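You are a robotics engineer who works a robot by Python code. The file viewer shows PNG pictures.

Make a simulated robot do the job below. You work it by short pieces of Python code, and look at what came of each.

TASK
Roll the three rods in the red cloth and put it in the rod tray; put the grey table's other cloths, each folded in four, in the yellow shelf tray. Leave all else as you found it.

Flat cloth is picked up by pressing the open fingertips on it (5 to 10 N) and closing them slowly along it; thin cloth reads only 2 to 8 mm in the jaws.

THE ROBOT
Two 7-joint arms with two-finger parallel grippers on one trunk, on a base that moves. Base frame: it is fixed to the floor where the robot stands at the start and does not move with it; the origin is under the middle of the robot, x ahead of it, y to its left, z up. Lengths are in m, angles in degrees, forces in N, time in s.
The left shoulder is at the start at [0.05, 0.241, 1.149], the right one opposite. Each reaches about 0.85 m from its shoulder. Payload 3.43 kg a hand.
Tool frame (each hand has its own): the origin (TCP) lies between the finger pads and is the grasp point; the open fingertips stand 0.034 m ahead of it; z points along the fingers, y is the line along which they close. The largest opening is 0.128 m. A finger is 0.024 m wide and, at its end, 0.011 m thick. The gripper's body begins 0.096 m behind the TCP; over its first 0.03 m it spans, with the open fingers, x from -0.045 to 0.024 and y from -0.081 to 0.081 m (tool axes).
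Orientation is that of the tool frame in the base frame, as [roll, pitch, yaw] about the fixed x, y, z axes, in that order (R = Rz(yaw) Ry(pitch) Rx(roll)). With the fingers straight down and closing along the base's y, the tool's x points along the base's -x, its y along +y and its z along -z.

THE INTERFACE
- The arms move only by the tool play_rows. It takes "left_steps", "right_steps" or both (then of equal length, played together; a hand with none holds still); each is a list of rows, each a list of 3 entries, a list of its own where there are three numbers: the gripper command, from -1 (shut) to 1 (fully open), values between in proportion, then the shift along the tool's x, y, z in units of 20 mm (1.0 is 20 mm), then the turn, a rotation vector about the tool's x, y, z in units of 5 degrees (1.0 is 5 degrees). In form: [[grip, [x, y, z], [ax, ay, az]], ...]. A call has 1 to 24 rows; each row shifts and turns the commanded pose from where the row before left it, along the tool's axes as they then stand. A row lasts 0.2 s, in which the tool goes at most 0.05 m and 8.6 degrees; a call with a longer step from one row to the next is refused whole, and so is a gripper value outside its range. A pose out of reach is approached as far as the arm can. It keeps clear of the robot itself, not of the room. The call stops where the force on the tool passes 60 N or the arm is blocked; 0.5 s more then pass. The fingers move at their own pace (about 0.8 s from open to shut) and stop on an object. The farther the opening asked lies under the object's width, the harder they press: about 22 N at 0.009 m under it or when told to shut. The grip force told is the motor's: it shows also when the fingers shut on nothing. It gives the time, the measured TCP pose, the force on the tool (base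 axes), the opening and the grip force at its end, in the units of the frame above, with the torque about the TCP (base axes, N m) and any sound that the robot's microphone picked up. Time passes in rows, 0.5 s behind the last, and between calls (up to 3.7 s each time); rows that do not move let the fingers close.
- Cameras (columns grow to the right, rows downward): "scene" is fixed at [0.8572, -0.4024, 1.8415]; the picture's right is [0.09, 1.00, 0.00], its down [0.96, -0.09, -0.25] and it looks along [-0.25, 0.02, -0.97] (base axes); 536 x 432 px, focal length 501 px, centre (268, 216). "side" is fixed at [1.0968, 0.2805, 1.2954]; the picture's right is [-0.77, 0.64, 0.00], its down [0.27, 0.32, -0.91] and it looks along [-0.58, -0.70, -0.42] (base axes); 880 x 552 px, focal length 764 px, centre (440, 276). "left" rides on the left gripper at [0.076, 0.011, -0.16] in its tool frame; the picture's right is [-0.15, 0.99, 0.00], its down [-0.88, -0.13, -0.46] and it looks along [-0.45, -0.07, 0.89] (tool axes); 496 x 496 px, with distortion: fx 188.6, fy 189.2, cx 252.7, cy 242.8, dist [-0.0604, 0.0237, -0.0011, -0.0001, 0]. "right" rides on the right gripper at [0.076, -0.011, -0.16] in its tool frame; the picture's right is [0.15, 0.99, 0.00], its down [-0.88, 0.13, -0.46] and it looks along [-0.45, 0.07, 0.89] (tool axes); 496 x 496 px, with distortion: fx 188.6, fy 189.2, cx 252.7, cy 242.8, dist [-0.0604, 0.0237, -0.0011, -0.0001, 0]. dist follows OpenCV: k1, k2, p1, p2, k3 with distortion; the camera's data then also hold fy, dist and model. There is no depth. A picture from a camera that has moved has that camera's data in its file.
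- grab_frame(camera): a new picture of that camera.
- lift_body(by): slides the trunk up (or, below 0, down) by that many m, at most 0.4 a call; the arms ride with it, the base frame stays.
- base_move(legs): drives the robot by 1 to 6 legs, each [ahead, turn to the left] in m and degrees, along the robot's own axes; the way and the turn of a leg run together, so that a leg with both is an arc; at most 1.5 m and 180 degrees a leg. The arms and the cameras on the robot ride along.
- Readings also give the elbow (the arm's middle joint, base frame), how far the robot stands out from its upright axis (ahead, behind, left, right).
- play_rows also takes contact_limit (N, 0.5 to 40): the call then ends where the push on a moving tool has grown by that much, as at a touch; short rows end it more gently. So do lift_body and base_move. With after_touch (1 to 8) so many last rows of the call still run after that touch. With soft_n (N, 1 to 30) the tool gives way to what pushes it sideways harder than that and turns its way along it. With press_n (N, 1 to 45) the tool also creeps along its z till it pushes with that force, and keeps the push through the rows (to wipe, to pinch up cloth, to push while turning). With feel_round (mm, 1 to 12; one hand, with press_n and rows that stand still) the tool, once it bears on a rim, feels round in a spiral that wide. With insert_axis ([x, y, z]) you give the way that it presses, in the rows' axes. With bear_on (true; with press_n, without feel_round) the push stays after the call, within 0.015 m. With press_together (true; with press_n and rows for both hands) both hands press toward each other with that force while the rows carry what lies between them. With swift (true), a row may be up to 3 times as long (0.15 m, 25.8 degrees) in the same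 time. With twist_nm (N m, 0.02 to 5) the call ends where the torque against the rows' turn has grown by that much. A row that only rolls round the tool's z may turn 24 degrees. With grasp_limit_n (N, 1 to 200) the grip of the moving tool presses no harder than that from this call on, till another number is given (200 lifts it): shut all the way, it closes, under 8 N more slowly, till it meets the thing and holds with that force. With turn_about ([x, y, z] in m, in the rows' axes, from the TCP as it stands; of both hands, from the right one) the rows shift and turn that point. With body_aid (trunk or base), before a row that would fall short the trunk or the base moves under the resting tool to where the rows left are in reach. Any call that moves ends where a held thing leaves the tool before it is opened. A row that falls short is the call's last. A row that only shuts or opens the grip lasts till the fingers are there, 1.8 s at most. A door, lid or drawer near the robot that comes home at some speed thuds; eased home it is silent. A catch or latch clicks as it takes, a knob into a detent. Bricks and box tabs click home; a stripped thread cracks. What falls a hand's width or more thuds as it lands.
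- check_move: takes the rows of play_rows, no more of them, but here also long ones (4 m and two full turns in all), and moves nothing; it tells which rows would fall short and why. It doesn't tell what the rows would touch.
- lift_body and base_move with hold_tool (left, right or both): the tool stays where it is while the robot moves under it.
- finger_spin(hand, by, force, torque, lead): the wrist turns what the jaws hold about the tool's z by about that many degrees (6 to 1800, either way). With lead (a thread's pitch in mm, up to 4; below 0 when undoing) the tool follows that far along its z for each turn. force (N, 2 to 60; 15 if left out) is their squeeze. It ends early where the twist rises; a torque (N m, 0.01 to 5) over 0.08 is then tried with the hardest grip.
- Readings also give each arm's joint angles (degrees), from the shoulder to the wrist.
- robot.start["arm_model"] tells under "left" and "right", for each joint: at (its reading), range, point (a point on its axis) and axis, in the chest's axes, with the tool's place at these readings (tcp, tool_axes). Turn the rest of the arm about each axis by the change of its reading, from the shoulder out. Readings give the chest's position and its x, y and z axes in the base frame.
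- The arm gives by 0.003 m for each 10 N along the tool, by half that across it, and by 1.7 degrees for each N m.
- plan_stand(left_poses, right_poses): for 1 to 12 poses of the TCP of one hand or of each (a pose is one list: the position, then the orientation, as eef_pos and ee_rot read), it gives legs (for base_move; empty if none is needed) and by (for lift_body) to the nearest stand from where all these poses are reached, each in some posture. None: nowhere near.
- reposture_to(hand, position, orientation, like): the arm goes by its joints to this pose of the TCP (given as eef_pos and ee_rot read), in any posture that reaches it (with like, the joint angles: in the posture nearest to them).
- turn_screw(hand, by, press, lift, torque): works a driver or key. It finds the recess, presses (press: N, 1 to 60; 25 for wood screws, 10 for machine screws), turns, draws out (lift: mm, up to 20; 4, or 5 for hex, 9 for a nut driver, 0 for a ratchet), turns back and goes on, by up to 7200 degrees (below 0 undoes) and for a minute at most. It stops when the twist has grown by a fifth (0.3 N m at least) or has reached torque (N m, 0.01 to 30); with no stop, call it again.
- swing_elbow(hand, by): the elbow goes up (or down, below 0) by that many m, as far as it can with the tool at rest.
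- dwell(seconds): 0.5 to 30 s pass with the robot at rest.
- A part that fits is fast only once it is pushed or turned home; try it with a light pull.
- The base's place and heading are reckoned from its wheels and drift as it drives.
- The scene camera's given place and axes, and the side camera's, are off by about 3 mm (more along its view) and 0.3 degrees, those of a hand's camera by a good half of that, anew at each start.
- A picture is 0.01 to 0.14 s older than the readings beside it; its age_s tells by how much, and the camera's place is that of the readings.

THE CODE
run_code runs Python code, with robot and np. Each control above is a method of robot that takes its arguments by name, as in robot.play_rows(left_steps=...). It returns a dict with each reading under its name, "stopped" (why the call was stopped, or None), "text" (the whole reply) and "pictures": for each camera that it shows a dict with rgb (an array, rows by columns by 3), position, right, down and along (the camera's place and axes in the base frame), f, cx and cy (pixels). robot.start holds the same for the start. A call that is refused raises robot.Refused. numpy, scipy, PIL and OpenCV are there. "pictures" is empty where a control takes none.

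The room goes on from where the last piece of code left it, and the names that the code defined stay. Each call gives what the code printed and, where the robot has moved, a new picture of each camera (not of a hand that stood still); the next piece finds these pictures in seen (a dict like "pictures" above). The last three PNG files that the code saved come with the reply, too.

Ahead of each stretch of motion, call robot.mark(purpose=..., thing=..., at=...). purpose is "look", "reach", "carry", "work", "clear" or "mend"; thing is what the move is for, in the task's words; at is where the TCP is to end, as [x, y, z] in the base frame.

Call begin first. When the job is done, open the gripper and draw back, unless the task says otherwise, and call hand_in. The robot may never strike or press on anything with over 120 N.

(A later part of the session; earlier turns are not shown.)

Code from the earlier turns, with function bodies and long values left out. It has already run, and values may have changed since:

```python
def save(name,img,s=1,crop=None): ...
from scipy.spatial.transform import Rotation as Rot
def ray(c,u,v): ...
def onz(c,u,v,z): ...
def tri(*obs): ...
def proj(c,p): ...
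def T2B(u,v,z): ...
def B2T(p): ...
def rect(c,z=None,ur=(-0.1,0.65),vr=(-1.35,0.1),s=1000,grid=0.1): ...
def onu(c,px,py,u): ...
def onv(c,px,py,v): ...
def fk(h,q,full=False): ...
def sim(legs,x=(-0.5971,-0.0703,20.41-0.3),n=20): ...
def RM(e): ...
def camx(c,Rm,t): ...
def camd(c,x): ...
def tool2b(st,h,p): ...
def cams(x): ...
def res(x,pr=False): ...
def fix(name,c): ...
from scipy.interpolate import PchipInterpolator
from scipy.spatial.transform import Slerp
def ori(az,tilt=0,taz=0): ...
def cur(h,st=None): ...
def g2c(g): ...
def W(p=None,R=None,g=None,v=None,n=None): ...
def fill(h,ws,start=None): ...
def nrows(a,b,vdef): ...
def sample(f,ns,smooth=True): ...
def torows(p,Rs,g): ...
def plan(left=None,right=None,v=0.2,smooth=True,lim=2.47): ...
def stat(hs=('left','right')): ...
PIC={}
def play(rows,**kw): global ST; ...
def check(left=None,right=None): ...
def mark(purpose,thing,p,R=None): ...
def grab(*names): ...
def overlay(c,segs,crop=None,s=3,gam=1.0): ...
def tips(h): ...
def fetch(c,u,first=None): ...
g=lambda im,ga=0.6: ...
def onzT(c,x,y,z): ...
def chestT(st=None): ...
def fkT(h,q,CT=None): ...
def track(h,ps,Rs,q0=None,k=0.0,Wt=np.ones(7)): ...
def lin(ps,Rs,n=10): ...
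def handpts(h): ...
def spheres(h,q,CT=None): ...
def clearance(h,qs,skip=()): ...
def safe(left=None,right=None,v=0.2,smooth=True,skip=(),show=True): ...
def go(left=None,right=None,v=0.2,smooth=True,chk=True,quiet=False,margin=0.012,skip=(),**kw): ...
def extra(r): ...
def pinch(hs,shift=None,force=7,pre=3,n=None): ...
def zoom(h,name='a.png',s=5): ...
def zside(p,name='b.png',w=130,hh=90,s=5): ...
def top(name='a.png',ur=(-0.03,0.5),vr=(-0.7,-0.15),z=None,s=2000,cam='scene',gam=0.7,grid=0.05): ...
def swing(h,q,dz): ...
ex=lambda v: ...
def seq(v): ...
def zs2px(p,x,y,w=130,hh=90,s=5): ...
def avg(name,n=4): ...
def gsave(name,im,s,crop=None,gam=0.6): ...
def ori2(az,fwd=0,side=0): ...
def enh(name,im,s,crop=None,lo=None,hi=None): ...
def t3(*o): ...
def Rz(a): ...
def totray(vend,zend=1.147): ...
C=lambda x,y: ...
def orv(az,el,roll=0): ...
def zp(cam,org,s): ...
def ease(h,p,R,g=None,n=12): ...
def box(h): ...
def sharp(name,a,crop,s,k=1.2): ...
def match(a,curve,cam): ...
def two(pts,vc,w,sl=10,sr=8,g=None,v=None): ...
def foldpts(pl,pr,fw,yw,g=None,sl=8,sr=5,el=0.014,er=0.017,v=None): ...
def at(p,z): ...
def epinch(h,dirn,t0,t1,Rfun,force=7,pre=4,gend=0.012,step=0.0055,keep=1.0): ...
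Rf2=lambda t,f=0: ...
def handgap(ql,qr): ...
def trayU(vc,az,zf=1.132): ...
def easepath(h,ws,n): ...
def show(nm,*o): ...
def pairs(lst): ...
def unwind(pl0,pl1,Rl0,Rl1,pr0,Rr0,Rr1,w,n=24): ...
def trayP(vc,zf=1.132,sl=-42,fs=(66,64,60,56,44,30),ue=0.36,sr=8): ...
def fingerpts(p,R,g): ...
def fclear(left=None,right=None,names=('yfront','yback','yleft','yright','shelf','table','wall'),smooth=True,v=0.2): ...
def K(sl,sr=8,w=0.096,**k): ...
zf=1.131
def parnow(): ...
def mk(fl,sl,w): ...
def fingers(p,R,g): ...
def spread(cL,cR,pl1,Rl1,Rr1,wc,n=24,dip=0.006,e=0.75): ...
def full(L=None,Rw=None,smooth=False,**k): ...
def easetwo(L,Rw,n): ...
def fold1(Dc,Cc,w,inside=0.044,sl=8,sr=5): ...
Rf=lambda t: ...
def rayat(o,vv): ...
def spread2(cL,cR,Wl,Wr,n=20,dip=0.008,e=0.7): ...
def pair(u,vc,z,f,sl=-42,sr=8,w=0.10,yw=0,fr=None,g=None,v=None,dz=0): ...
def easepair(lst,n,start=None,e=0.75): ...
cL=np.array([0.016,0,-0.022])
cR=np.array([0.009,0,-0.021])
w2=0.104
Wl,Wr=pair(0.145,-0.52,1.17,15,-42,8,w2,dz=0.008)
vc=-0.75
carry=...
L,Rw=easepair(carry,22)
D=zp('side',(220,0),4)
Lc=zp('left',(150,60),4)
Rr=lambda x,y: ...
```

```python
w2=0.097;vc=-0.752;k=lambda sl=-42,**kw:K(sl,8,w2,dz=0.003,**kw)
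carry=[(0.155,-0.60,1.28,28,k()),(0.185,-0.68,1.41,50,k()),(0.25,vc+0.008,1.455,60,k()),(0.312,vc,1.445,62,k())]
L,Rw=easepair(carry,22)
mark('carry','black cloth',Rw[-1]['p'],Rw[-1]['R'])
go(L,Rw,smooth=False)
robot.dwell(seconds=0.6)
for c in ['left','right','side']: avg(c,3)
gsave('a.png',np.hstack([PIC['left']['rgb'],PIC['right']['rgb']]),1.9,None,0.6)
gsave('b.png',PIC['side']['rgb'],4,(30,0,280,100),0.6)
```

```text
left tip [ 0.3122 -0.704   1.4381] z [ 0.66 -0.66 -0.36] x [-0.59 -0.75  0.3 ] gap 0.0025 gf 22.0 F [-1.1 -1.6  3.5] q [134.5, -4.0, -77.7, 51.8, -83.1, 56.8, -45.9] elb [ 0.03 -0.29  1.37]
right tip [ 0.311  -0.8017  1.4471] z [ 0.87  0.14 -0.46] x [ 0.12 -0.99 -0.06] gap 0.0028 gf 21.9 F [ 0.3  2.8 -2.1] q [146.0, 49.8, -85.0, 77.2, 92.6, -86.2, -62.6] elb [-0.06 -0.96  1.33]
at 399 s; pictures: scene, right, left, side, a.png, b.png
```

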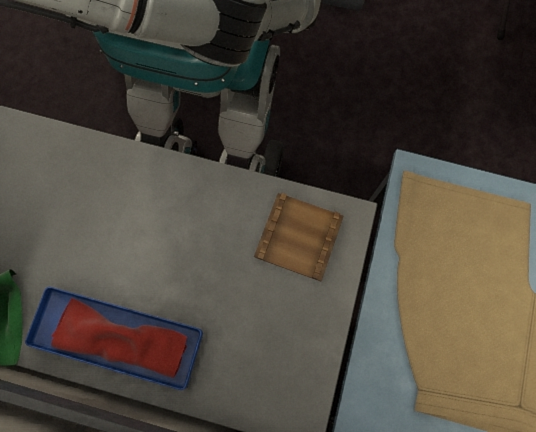

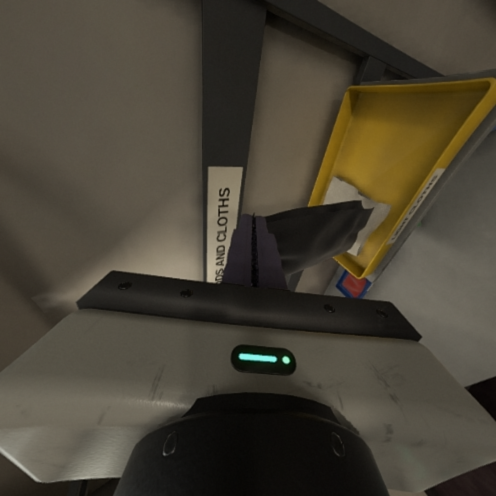

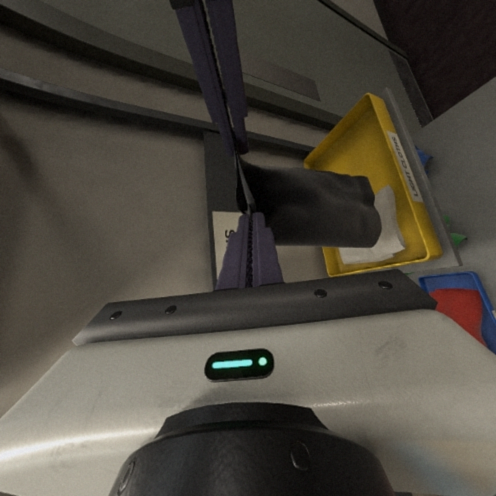

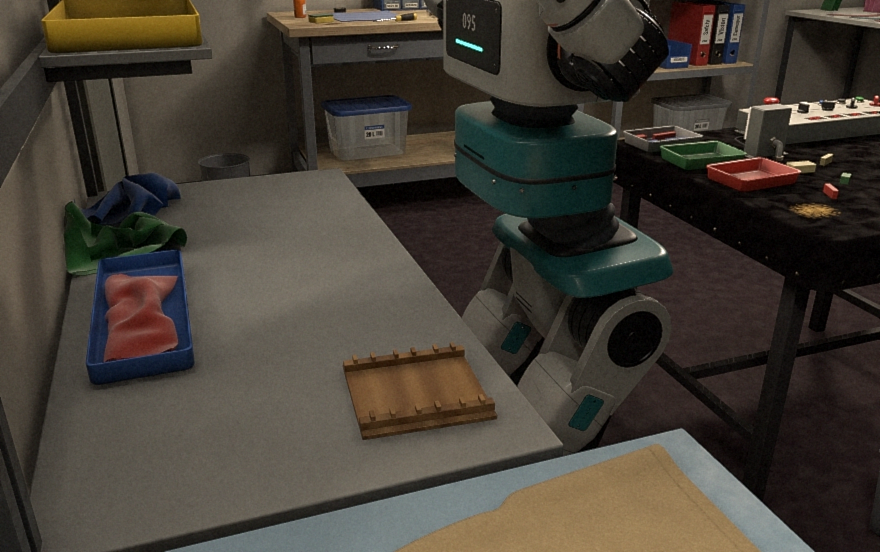

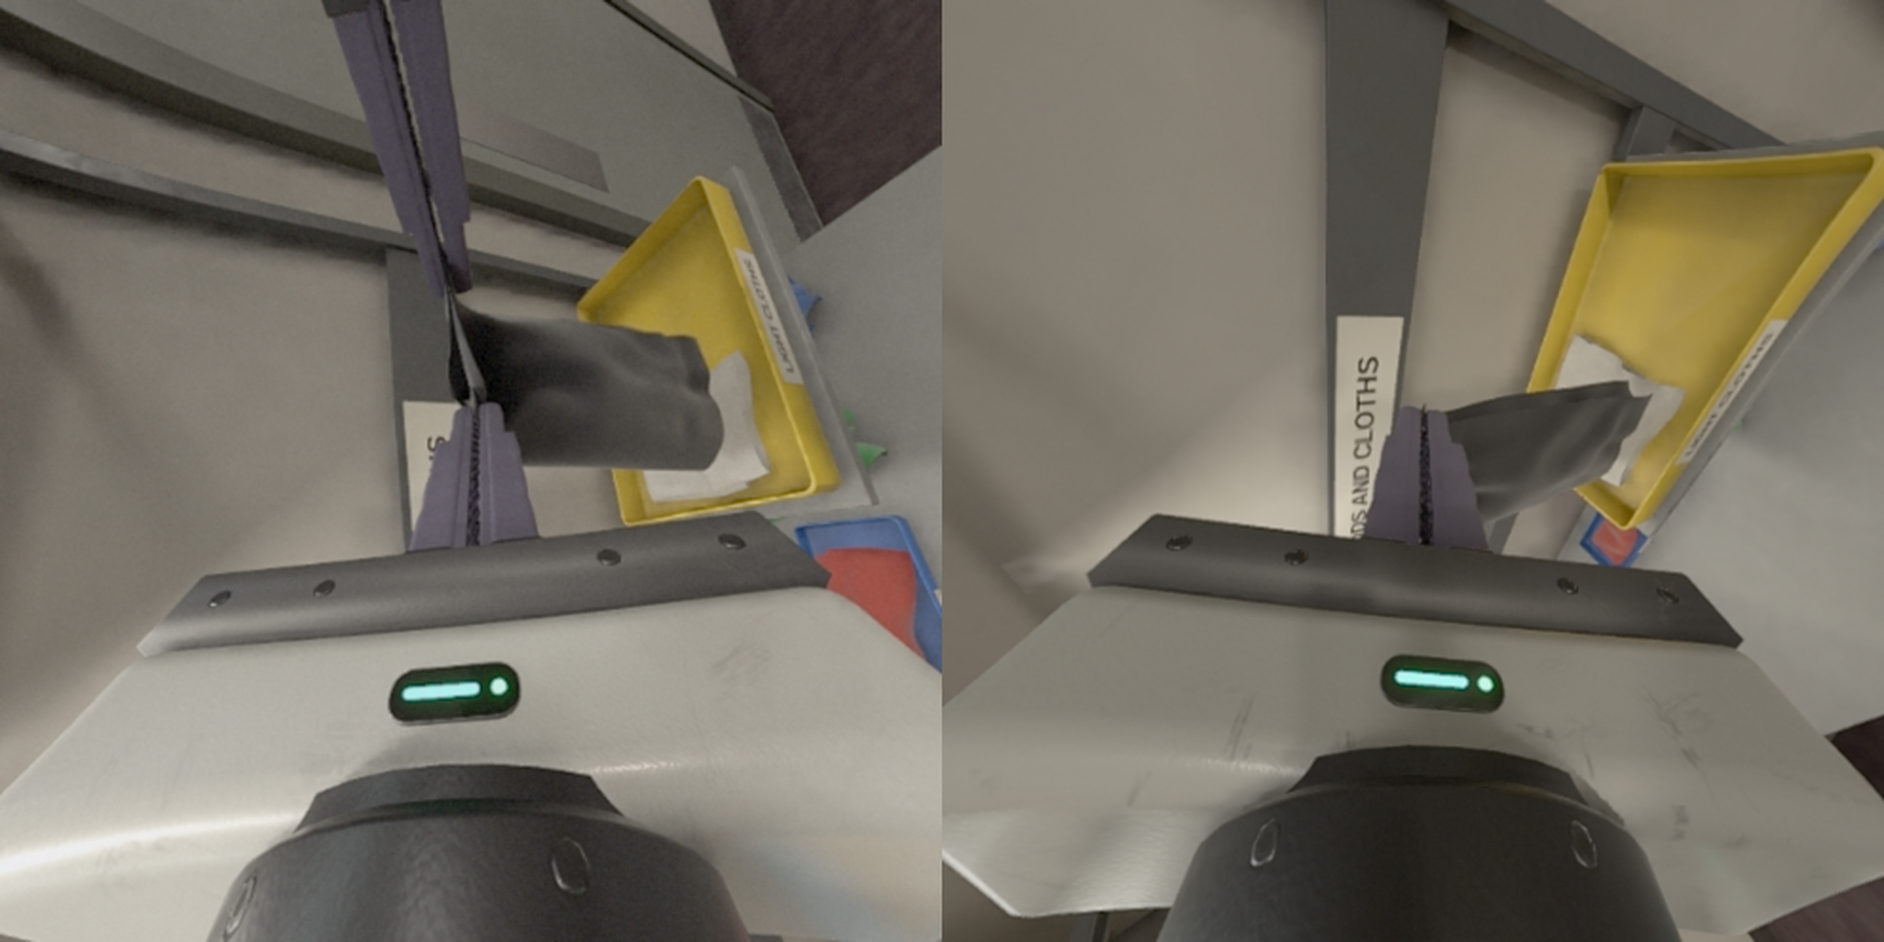

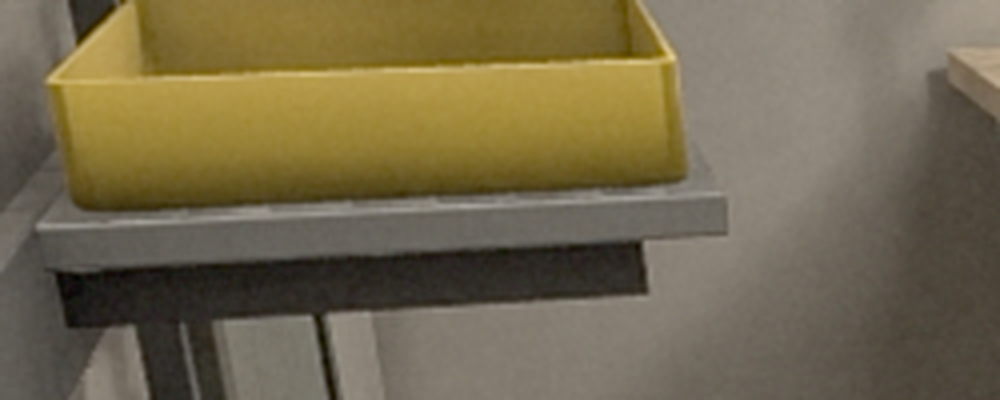

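```python
Lc=zp('left',(0,0),1.9);Rr=lambda x,y:('right',(x-942.4)/1.9,y/1.9)
print('open',t3(Lc(697,337),Rr(1652,396)),'spine',t3(Lc(708,468),Rr(1603,475)))
for c in ['left','right']: avg(c,3)
gsave('a.png',np.hstack([PIC['left']['rgb'][150:280,300:420],PIC['right']['rgb'][150:280,300:420]]),7,None,0.5)
```

```text
open (array([ 0.3177, -0.8019,  1.2036]), np.float64(0.0003)) spine (array([ 0.346 , -0.6877,  1.18  ]), np.float64(0.0106))
at 399 s; pictures: a.png
```

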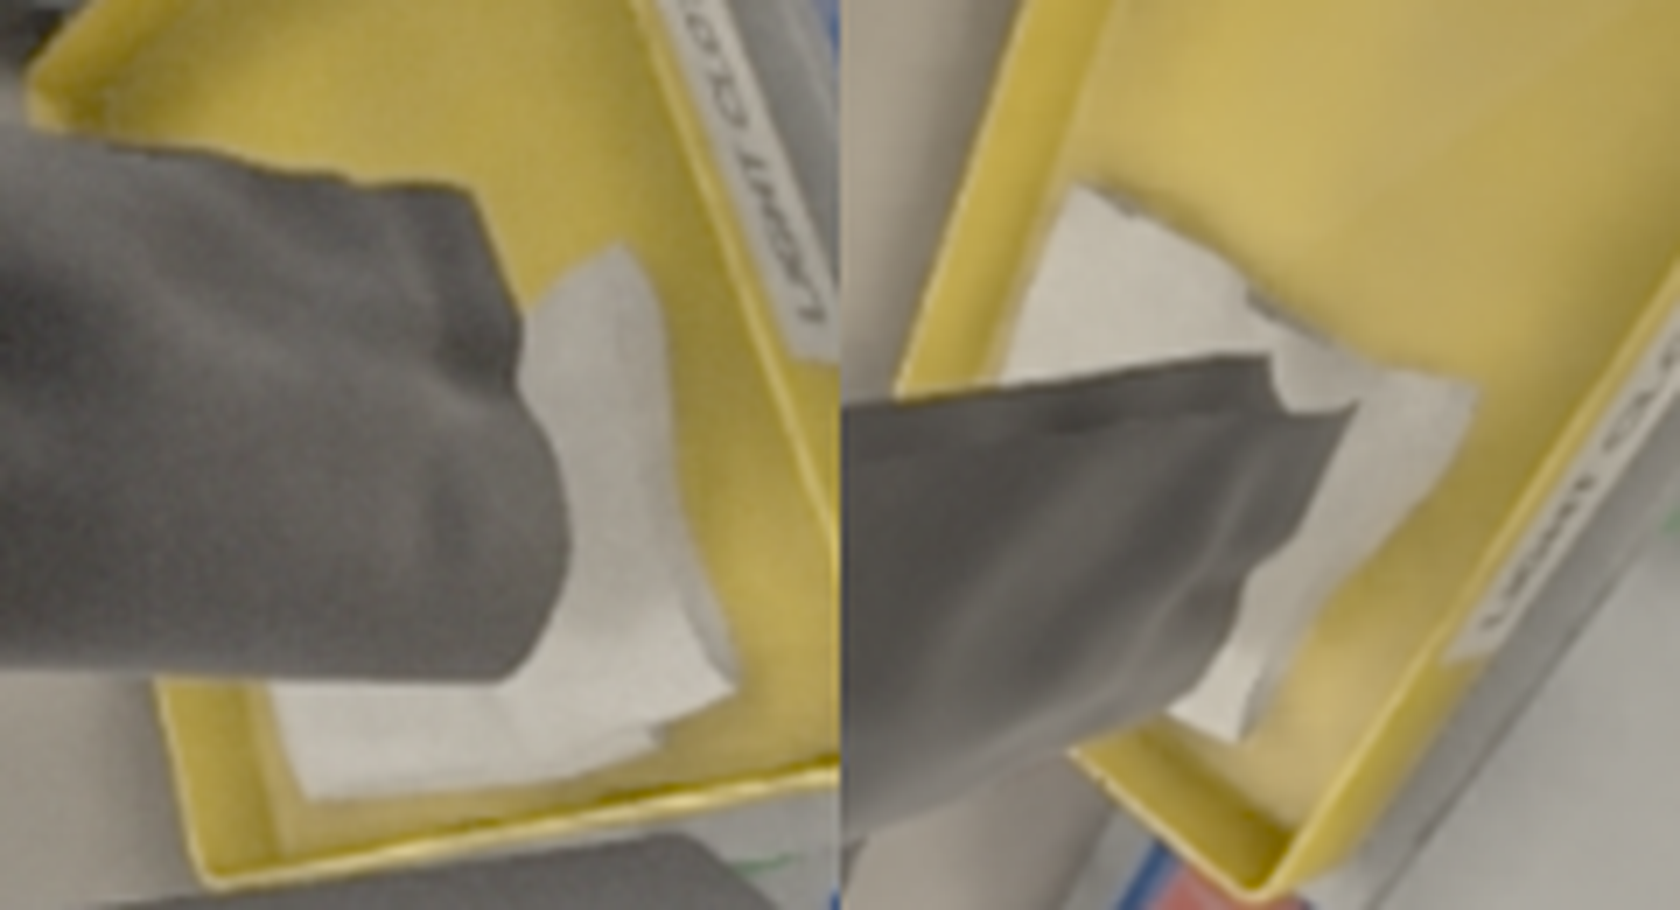

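```python
lay=[(0.323,vc,1.42,62,k()),(0.327,vc,1.398,62,k()),(0.338,vc,1.380,61,k()),(0.381,vc,1.352,58,k(-40)),(0.42,vc,1.305,55,k(-38)),(0.445,vc,1.265,52,k(-36))]
L,Rw=easepair(lay,18);full(L,Rw);fclear(L,Rw,smooth=False)
mark('work','black cloth',Rw[-1]['p'],Rw[-1]['R'])
go(L,Rw,smooth=False)
for c in ['left','right']: avg(c,4)
a=rect(PIC['left'],z=1.143,ur=(0.25,0.53),vr=(-0.9,-0.62),s=3000,grid=0.02);b=rect(PIC['right'],z=1.143,ur=(0.25,0.53),vr=(-0.9,-0.62),s=3000,grid=0.02)
gsave('a.png',np.hstack([a,b]),1,None,0.55)
```

```text
left 18 rows; end q [117. -13. -84.  34. -83.  51. -56.] elbow [ 0.08 -0.34  1.29] {}
right 18 rows; end q [120.  49. -84.  75.  85. -74. -64.] elbow [ 0.01 -0.96  1.26] {}
18 rows: every row is in reach
handgap 0.104
fingers {'left': {}, 'right': {}}
left tip [ 0.4454 -0.7028  1.2639] z [ 0.63 -0.59 -0.5 ] x [-0.46 -0.81  0.37] gap 0.0025 gf 22.5 F [-2.3 -2.   1.4] q [116.4, -13.2, -82.8, 33.4, -83.7, 52.0, -56.5] elb [ 0.08 -0.34  1.28]
right tip [ 0.446  -0.8007  1.2668] z [ 0.79  0.14 -0.6 ] x [ 0.11 -0.99 -0.08] gap 0.0028 gf 22.0 F [1.1 2.4 0. ] q [125.8, 48.9, -92.4, 75.3, 89.8, -69.4, -64.1] elb [ 0.   -0.96  1.28]
at 403 s; pictures: scene, right, left, side, a.png
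```

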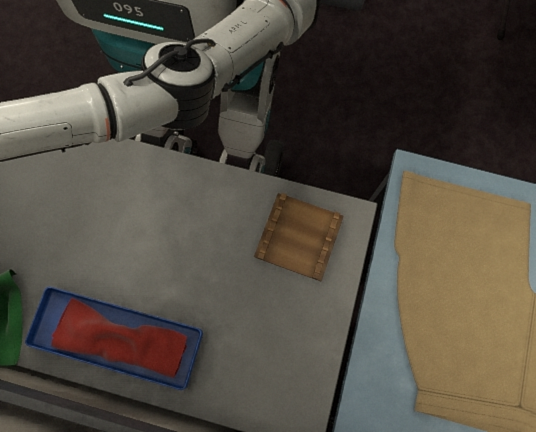

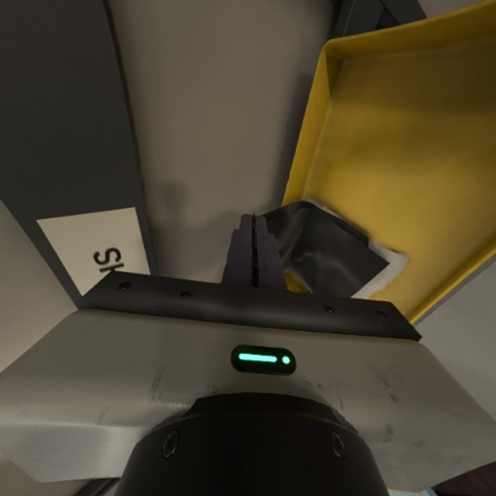

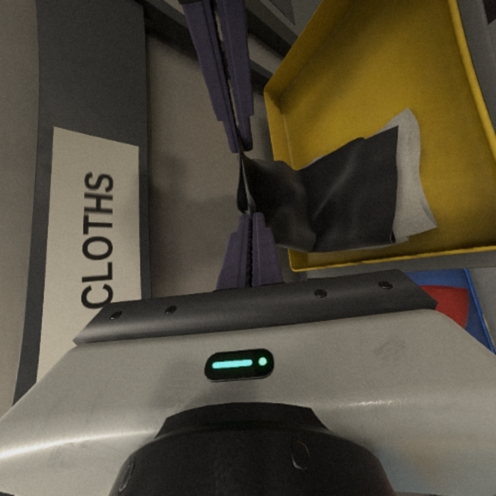

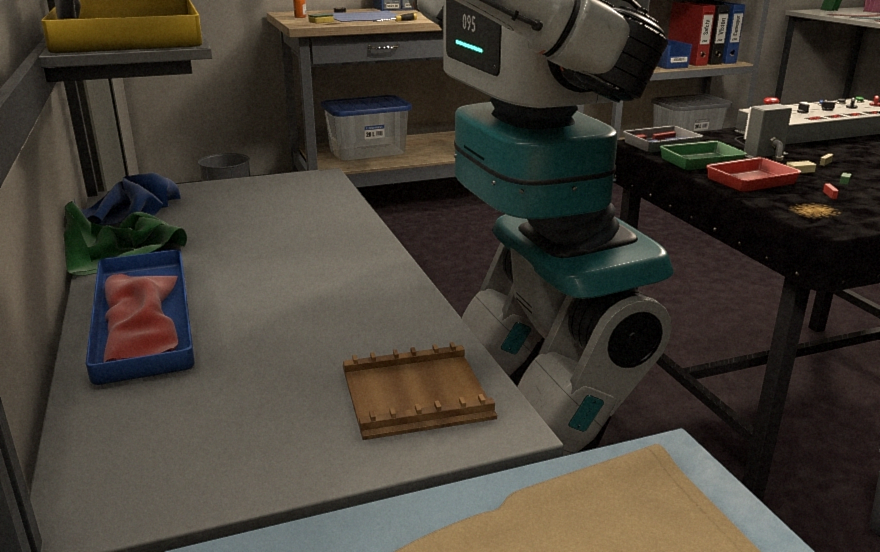

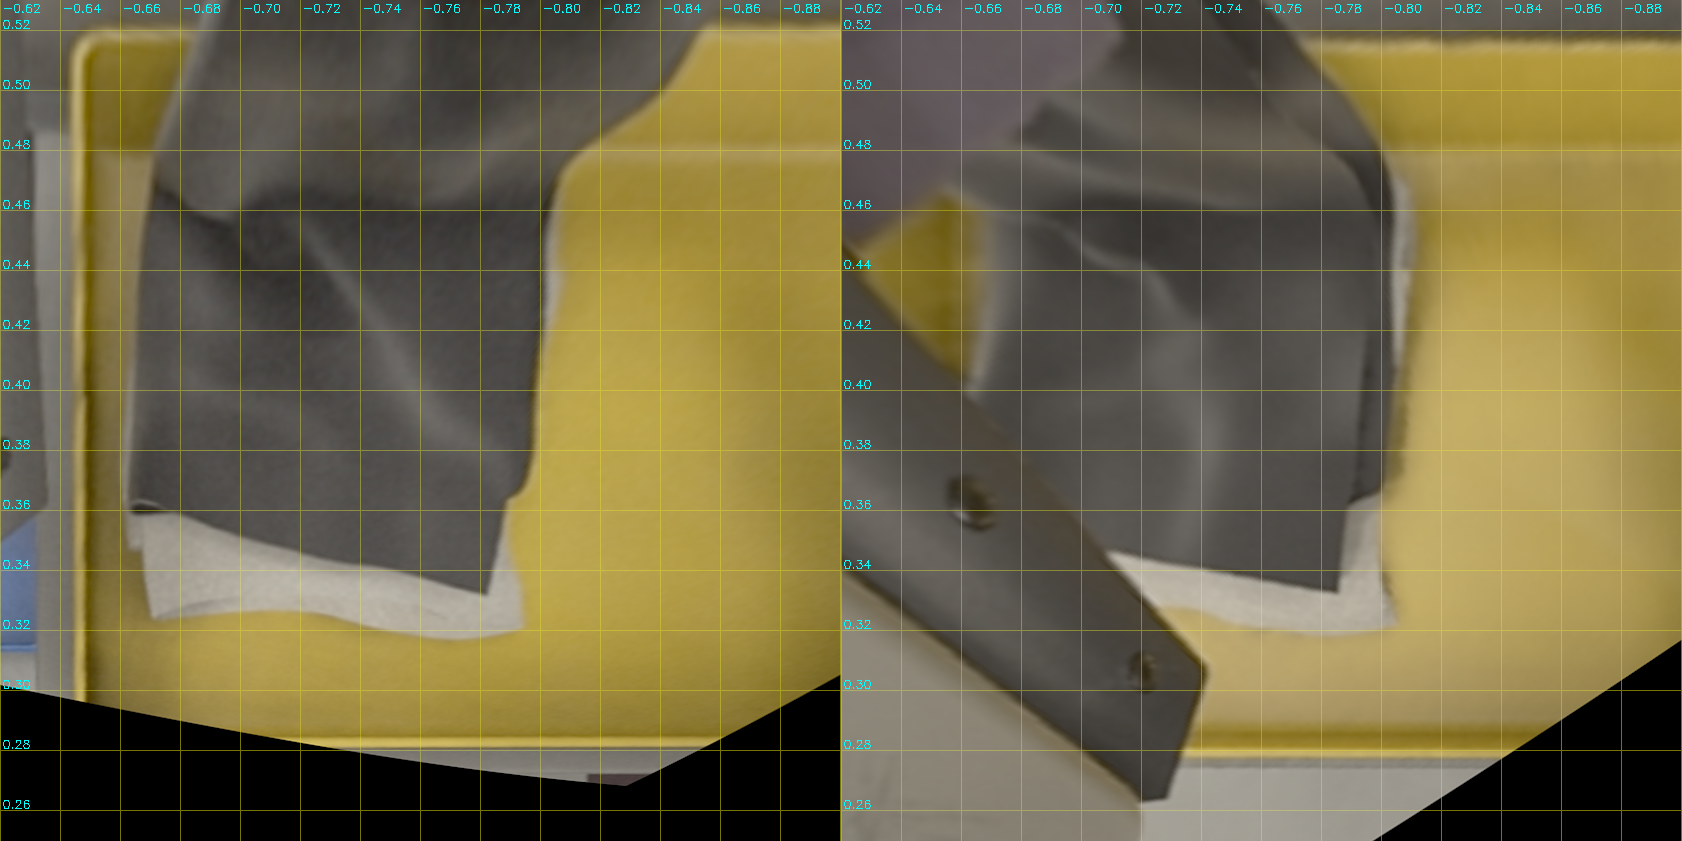

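```python
z2=zf+0.012
back=[(0.424,-0.749,z2+0.098,46,K(-32,10,w2,yw=-2)),(0.40,-0.745,z2+0.068,40,K(-26,13,w2,yw=-4)),(0.387,-0.742,z2+0.04,35,K(-21,15,w2,yw=-5)),(0.384,-0.741,z2+0.023,32,K(-20,16,w2,yw=-5))]
L,Rw=easepair(back,12);full(L,Rw);fclear(L,Rw,smooth=False)
mark('work','black cloth',Rw[-1]['p'],Rw[-1]['R'])
go(L,Rw,smooth=False)
for c in ['left','right']: avg(c,4)
gsave('a.png',np.hstack([PIC['left']['rgb'][90:300,160:350],PIC['right']['rgb'][90:300,160:350]]),4.5,None,0.5)
def release(u,v,z,yw,w,sw=0.036):
    rel=[(u-0.002,v,z,31,K(-21,16,w,yw=yw,g=0.02,fr=30)),(u-sw/2-0.001,v,z-0.002,29,K(-22.5,16,w-0.004,yw=yw,g=0.02,fr=23)),(u-sw,v,z-0.001,27,K(-24,16,w-0.008,yw=yw,g=0.02,fr=17)),(u-sw-0.008,v,z+0.026,29,K(-25,15,w-0.008,yw=yw/2,g=0.02,fr=21)),(u-sw-0.022,v+0.005,z+0.065,33,K(-27,13,0.11,yw=0,g=0.02,fr=28))]
    L,Rw=pairs(rel)
    for i,n in enumerate([3,3,3,2,3]): L[i]['n']=Rw[i]['n']=n
    return L,Rw
L,Rw=release(0.384,-0.741,z2+0.023,-5,w2,0.04);full(L,Rw,smooth=True);fclear(L,Rw)
```

```text
left 12 rows; end q [117. -21. -86.  26. -80.  73. -51.] elbow [ 0.07 -0.38  1.28] {'yfront': (0.055, 11, 'hand'), 'yleft': (0.055, 11, 'hand')}
right 12 rows; end q [118.  54. -87.  81.  99. -82. -59.] elbow [ 0.   -0.97  1.24] {'yfront': (0.059, 11, 'hand')}
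12 rows: left hand would fall short: row 8, 9, 10, 11 (row 8: the arm would meet the robot's body; short by 0.014 m and 3.0 degrees; the last pose is in reach with the trunk moved by 0.05 m; with body_aid the robot looks for a place from which the rows are in reach)
handgap 0.073
fingers {'left': {'yleft': (0.0185, 12), 'shelf': (0.0297, 12)}, 'right': {}}
Traceback (most recent call last):
  File "code176", line 6, in <module>
    go(L,Rw,smooth=False)
    ~~^^^^^^^^^^^^^^^^^^^
  File "code23", line 13, in go
    if 'every row is in reach' not in c['text']: raise RuntimeError('rows %d..%d of %d: '%(a,b,n)+c['text'])
                                                 ^^^^^^^^^^^^^^^^^^^^^^^^^^^^^^^^^^^^^^^^^^^^^^^^^^^^^^^^^^^
RuntimeError: rows 0..12 of 12: left hand would fall short: row 8, 9, 10, 11 (row 8: the arm would meet the robot's body; short by 0.014 m and 3.0 degrees; the last pose is in reach with the trunk moved by 0.05 m; with body_aid the robot looks for a place from which the rows are in reach)
at 403 s; pictures: scene, side
```

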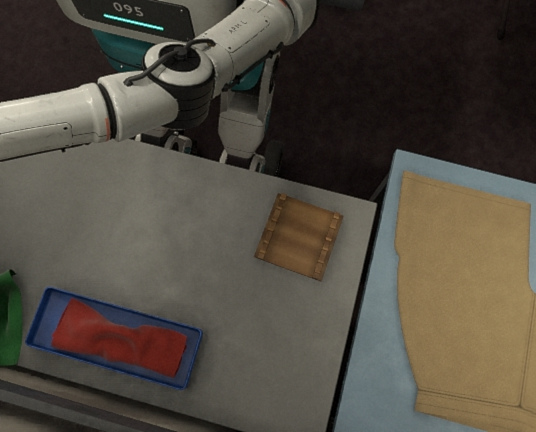

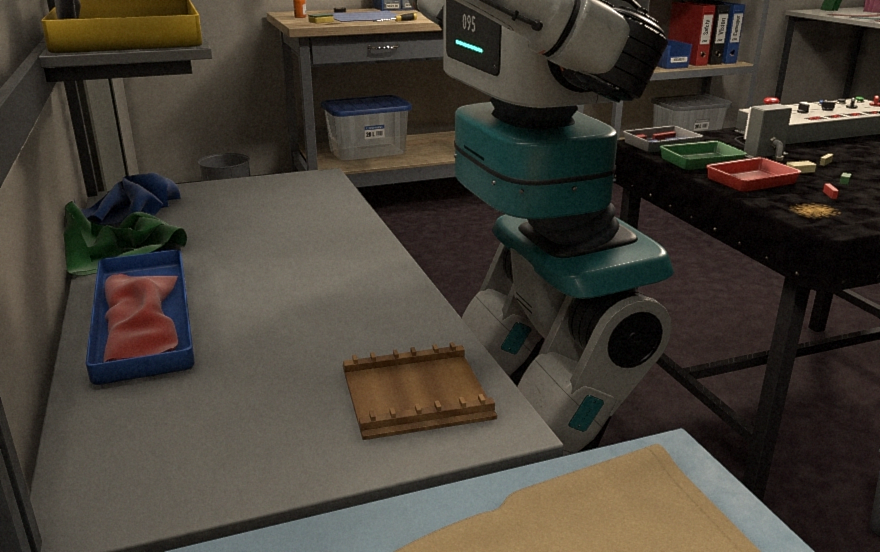

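```python
back=[(0.424,-0.749,z2+0.098,47,K(-34,10,w2,yw=-2)),(0.40,-0.745,z2+0.068,41,K(-31,13,w2,yw=-4)),(0.387,-0.742,z2+0.04,36,K(-29,15,w2,yw=-5)),(0.384,-0.741,z2+0.023,33,K(-28,16,w2,yw=-5))]
L,Rw=easepair(back,12);full(L,Rw);fclear(L,Rw,smooth=False)
mark('work','black cloth',Rw[-1]['p'],Rw[-1]['R'])
go(L,Rw,smooth=False)
for c in ['left','right']: avg(c,4)
gsave('a.png',np.hstack([PIC['left']['rgb'][90:300,160:350],PIC['right']['rgb'][90:300,160:350]]),4.5,None,0.5)
def release(u,v,z,yw,w,sw=0.036,sl=-28):
    rel=[(u-0.002,v,z,32,K(sl,16,w,yw=yw,g=0.02,fr=31)),(u-sw/2-0.001,v,z-0.001,29,K(sl,16,w-0.004,yw=yw,g=0.02,fr=23)),(u-sw,v,z,27,K(sl,16,w-0.008,yw=yw,g=0.02,fr=17)),(u-sw-0.008,v,z+0.026,29,K(sl,15,w-0.008,yw=yw/2,g=0.02,fr=21)),(u-sw-0.022,v+0.005,z+0.065,33,K(sl,13,0.11,yw=0,g=0.02,fr=28))]
    L,Rw=pairs(rel)
    for i,n in enumerate([3,3,3,2,3]): L[i]['n']=Rw[i]['n']=n
    return L,Rw
L,Rw=release(0.384,-0.741,z2+0.024,-5,w2,0.04);full(L,Rw,smooth=True);fclear(L,Rw)
```

```text
left 12 rows; end q [114. -11. -85.  41. -79.  65. -48.] elbow [ 0.09 -0.33  1.27] {'yfront': (0.055, 11, 'hand'), 'yleft': (0.055, 11, 'hand')}
right 12 rows; end q [118.  54. -87.  82.  98. -81. -58.] elbow [-0.   -0.98  1.24] {'yfront': (0.058, 11, 'hand')}
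12 rows: every row is in reach
handgap 0.102
fingers {'left': {'yleft': (0.0137, 12), 'shelf': (0.0283, 12)}, 'right': {}}
left tip [ 0.3886 -0.6929  1.1663] z [ 0.45 -0.51 -0.73] x [-0.33 -0.86  0.4 ] gap 0.0025 gf 22.0 F [-2.  -2.3  2.7] q [113.4, -10.7, -84.8, 42.4, -79.6, 64.7, -47.2] elb [ 0.09 -0.33  1.27]
right tip [ 0.3786 -0.7875  1.1664] z [ 0.55  0.23 -0.81] x [ 0.06 -0.97 -0.24] gap 0.0028 gf 22.3 F [ 1.3  3.3 -0.8] q [123.0, 54.5, -94.7, 82.9, 101.5, -78.2, -57.9] elb [-0.01 -0.98  1.26]
left 14 rows; end q [124.  -6. -84.  56. -79.  71. -31.] elbow [ 0.07 -0.3   1.32] {'yfront': (0.056, 0, 'hand'), 'yleft': (0.056, 0, 'hand')}
right 14 rows; end q [126.  51. -84.  77. 104. -97. -61.] elbow [-0.01 -0.97  1.28] {}
14 rows: every row is in reach
handgap 0.092
fingers {'left': {'yleft': (0.0108, 3), 'shelf': (0.0239, 6), 'yfront': (0.0259, 9)}, 'right': {'shelf': (0.0263, 3), 'yfront': (0.0232, 9)}}
at 406 s; pictures: scene, right, left, side, a.png
```

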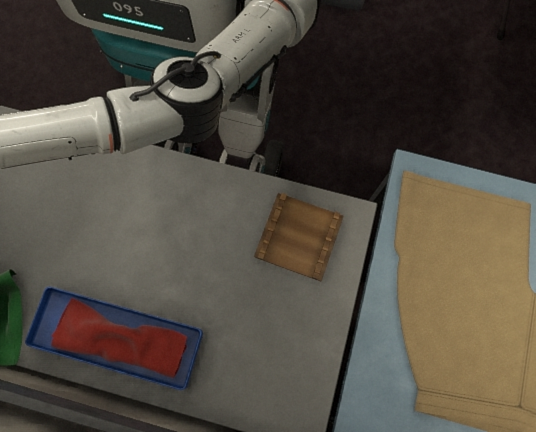

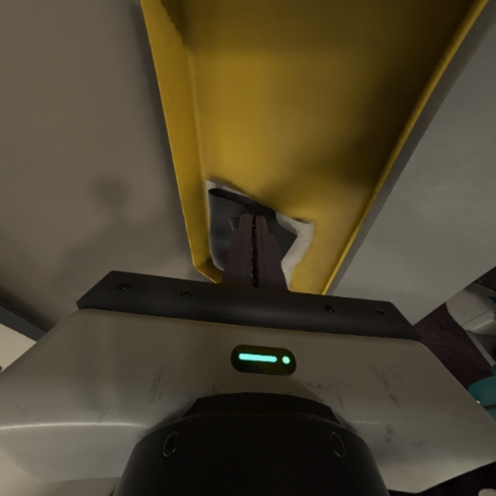

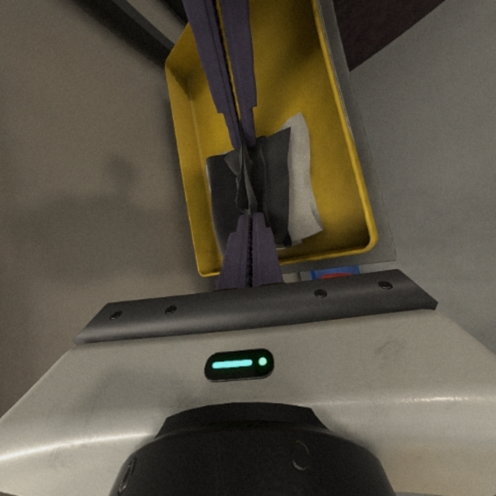

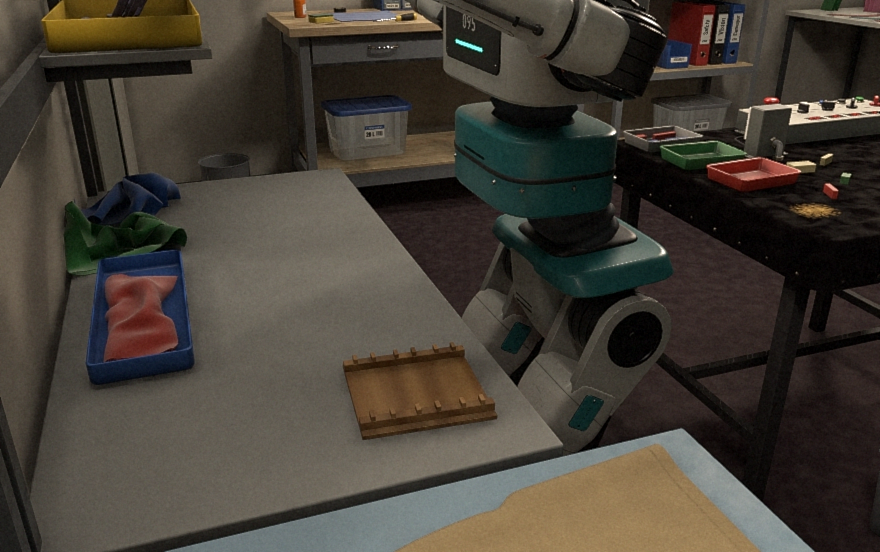

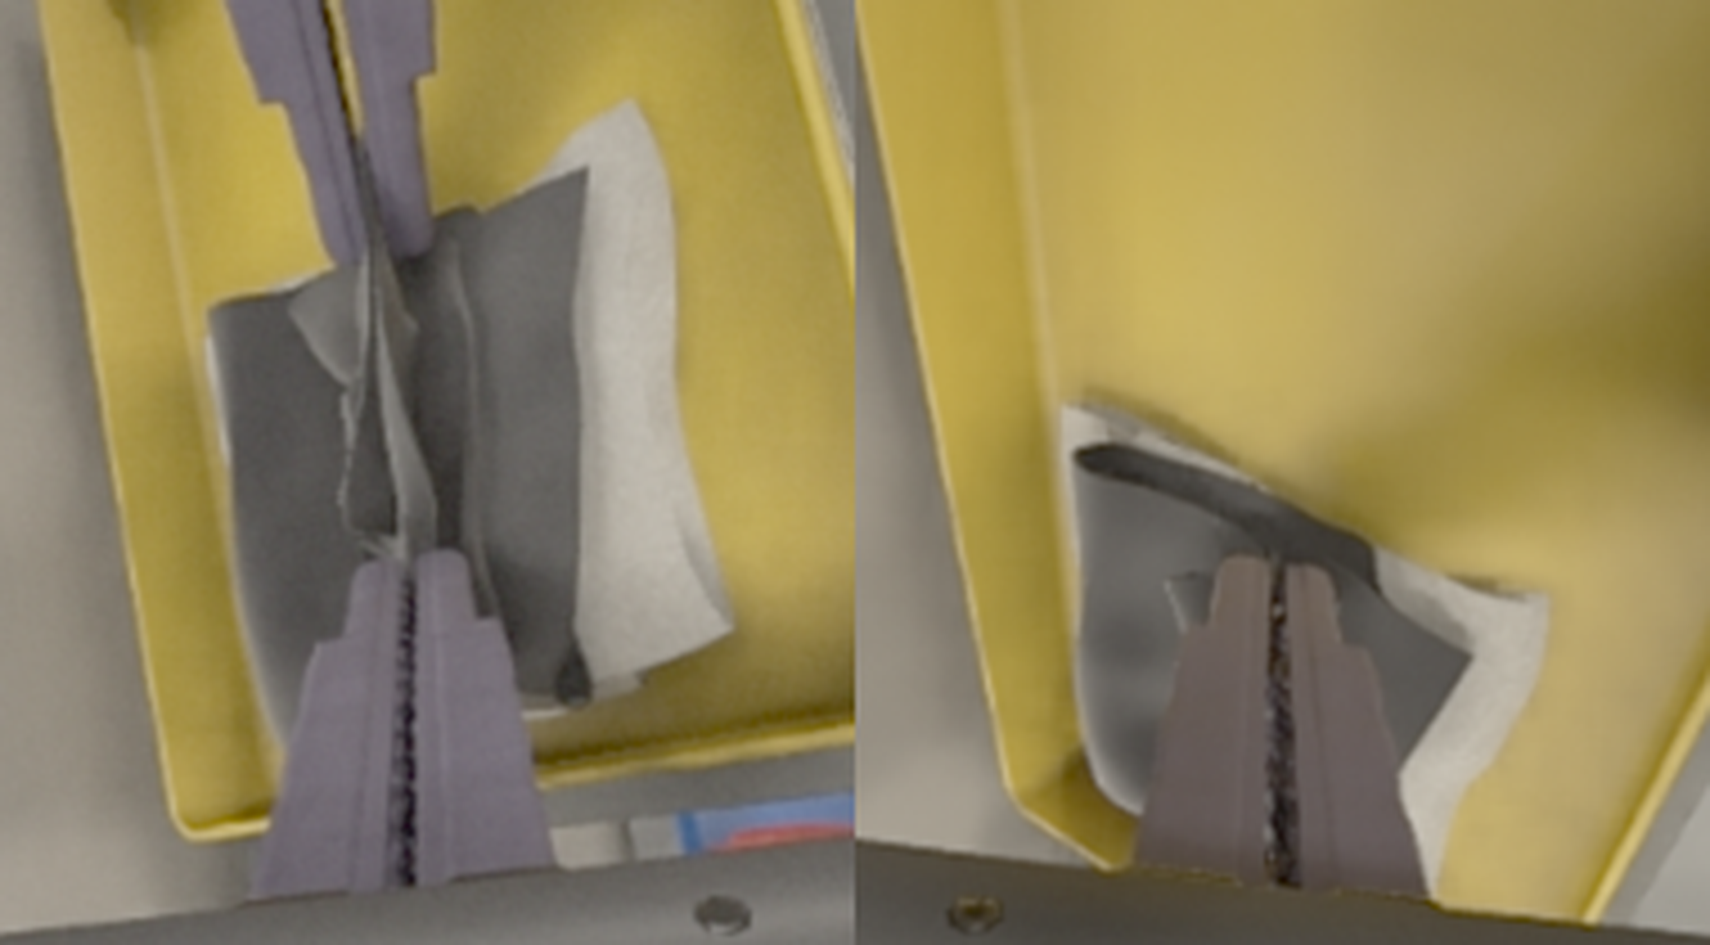

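```python
mark('clear','black cloth',L[-1]['p'],L[-1]['R'])
go(L,Rw)
for c in ['left','right']: avg(c,6)
a=rect(PIC['left'],z=1.15,ur=(0.25,0.53),vr=(-0.9,-0.62),s=3000,grid=0.02);b=rect(PIC['right'],z=1.15,ur=(0.25,0.53),vr=(-0.9,-0.62),s=3000,grid=0.02)
gsave('a.png',np.hstack([a,b]),1,None,0.45)
gsave('b.png',np.hstack([PIC['left']['rgb'][110:270,170:330],PIC['right']['rgb'][130:290,170:330]]),5.5,None,0.45)
```

```text
left tip [ 0.3216 -0.6804  1.2325] z [ 0.48 -0.46 -0.75] x [-0.25 -0.89  0.39] gap 0.0196 gf 0.1 F [-0.6 -0.8  1.1] q [124.6, -5.9, -85.2, 55.7, -77.3, 70.6, -30.6] elb [ 0.07 -0.3   1.33]
right tip [ 0.3221 -0.7922  1.2333] z [ 0.45  0.22 -0.87] x [ 0.1  -0.98 -0.2 ] gap 0.0199 gf 0.1 F [-0.6 -0.6 -0.2] q [131.0, 50.8, -91.7, 75.9, 107.3, -94.9, -62.3] elb [-0.01 -0.96  1.29]
at 409 s; pictures: scene, right, left, side, a.png, b.png
```

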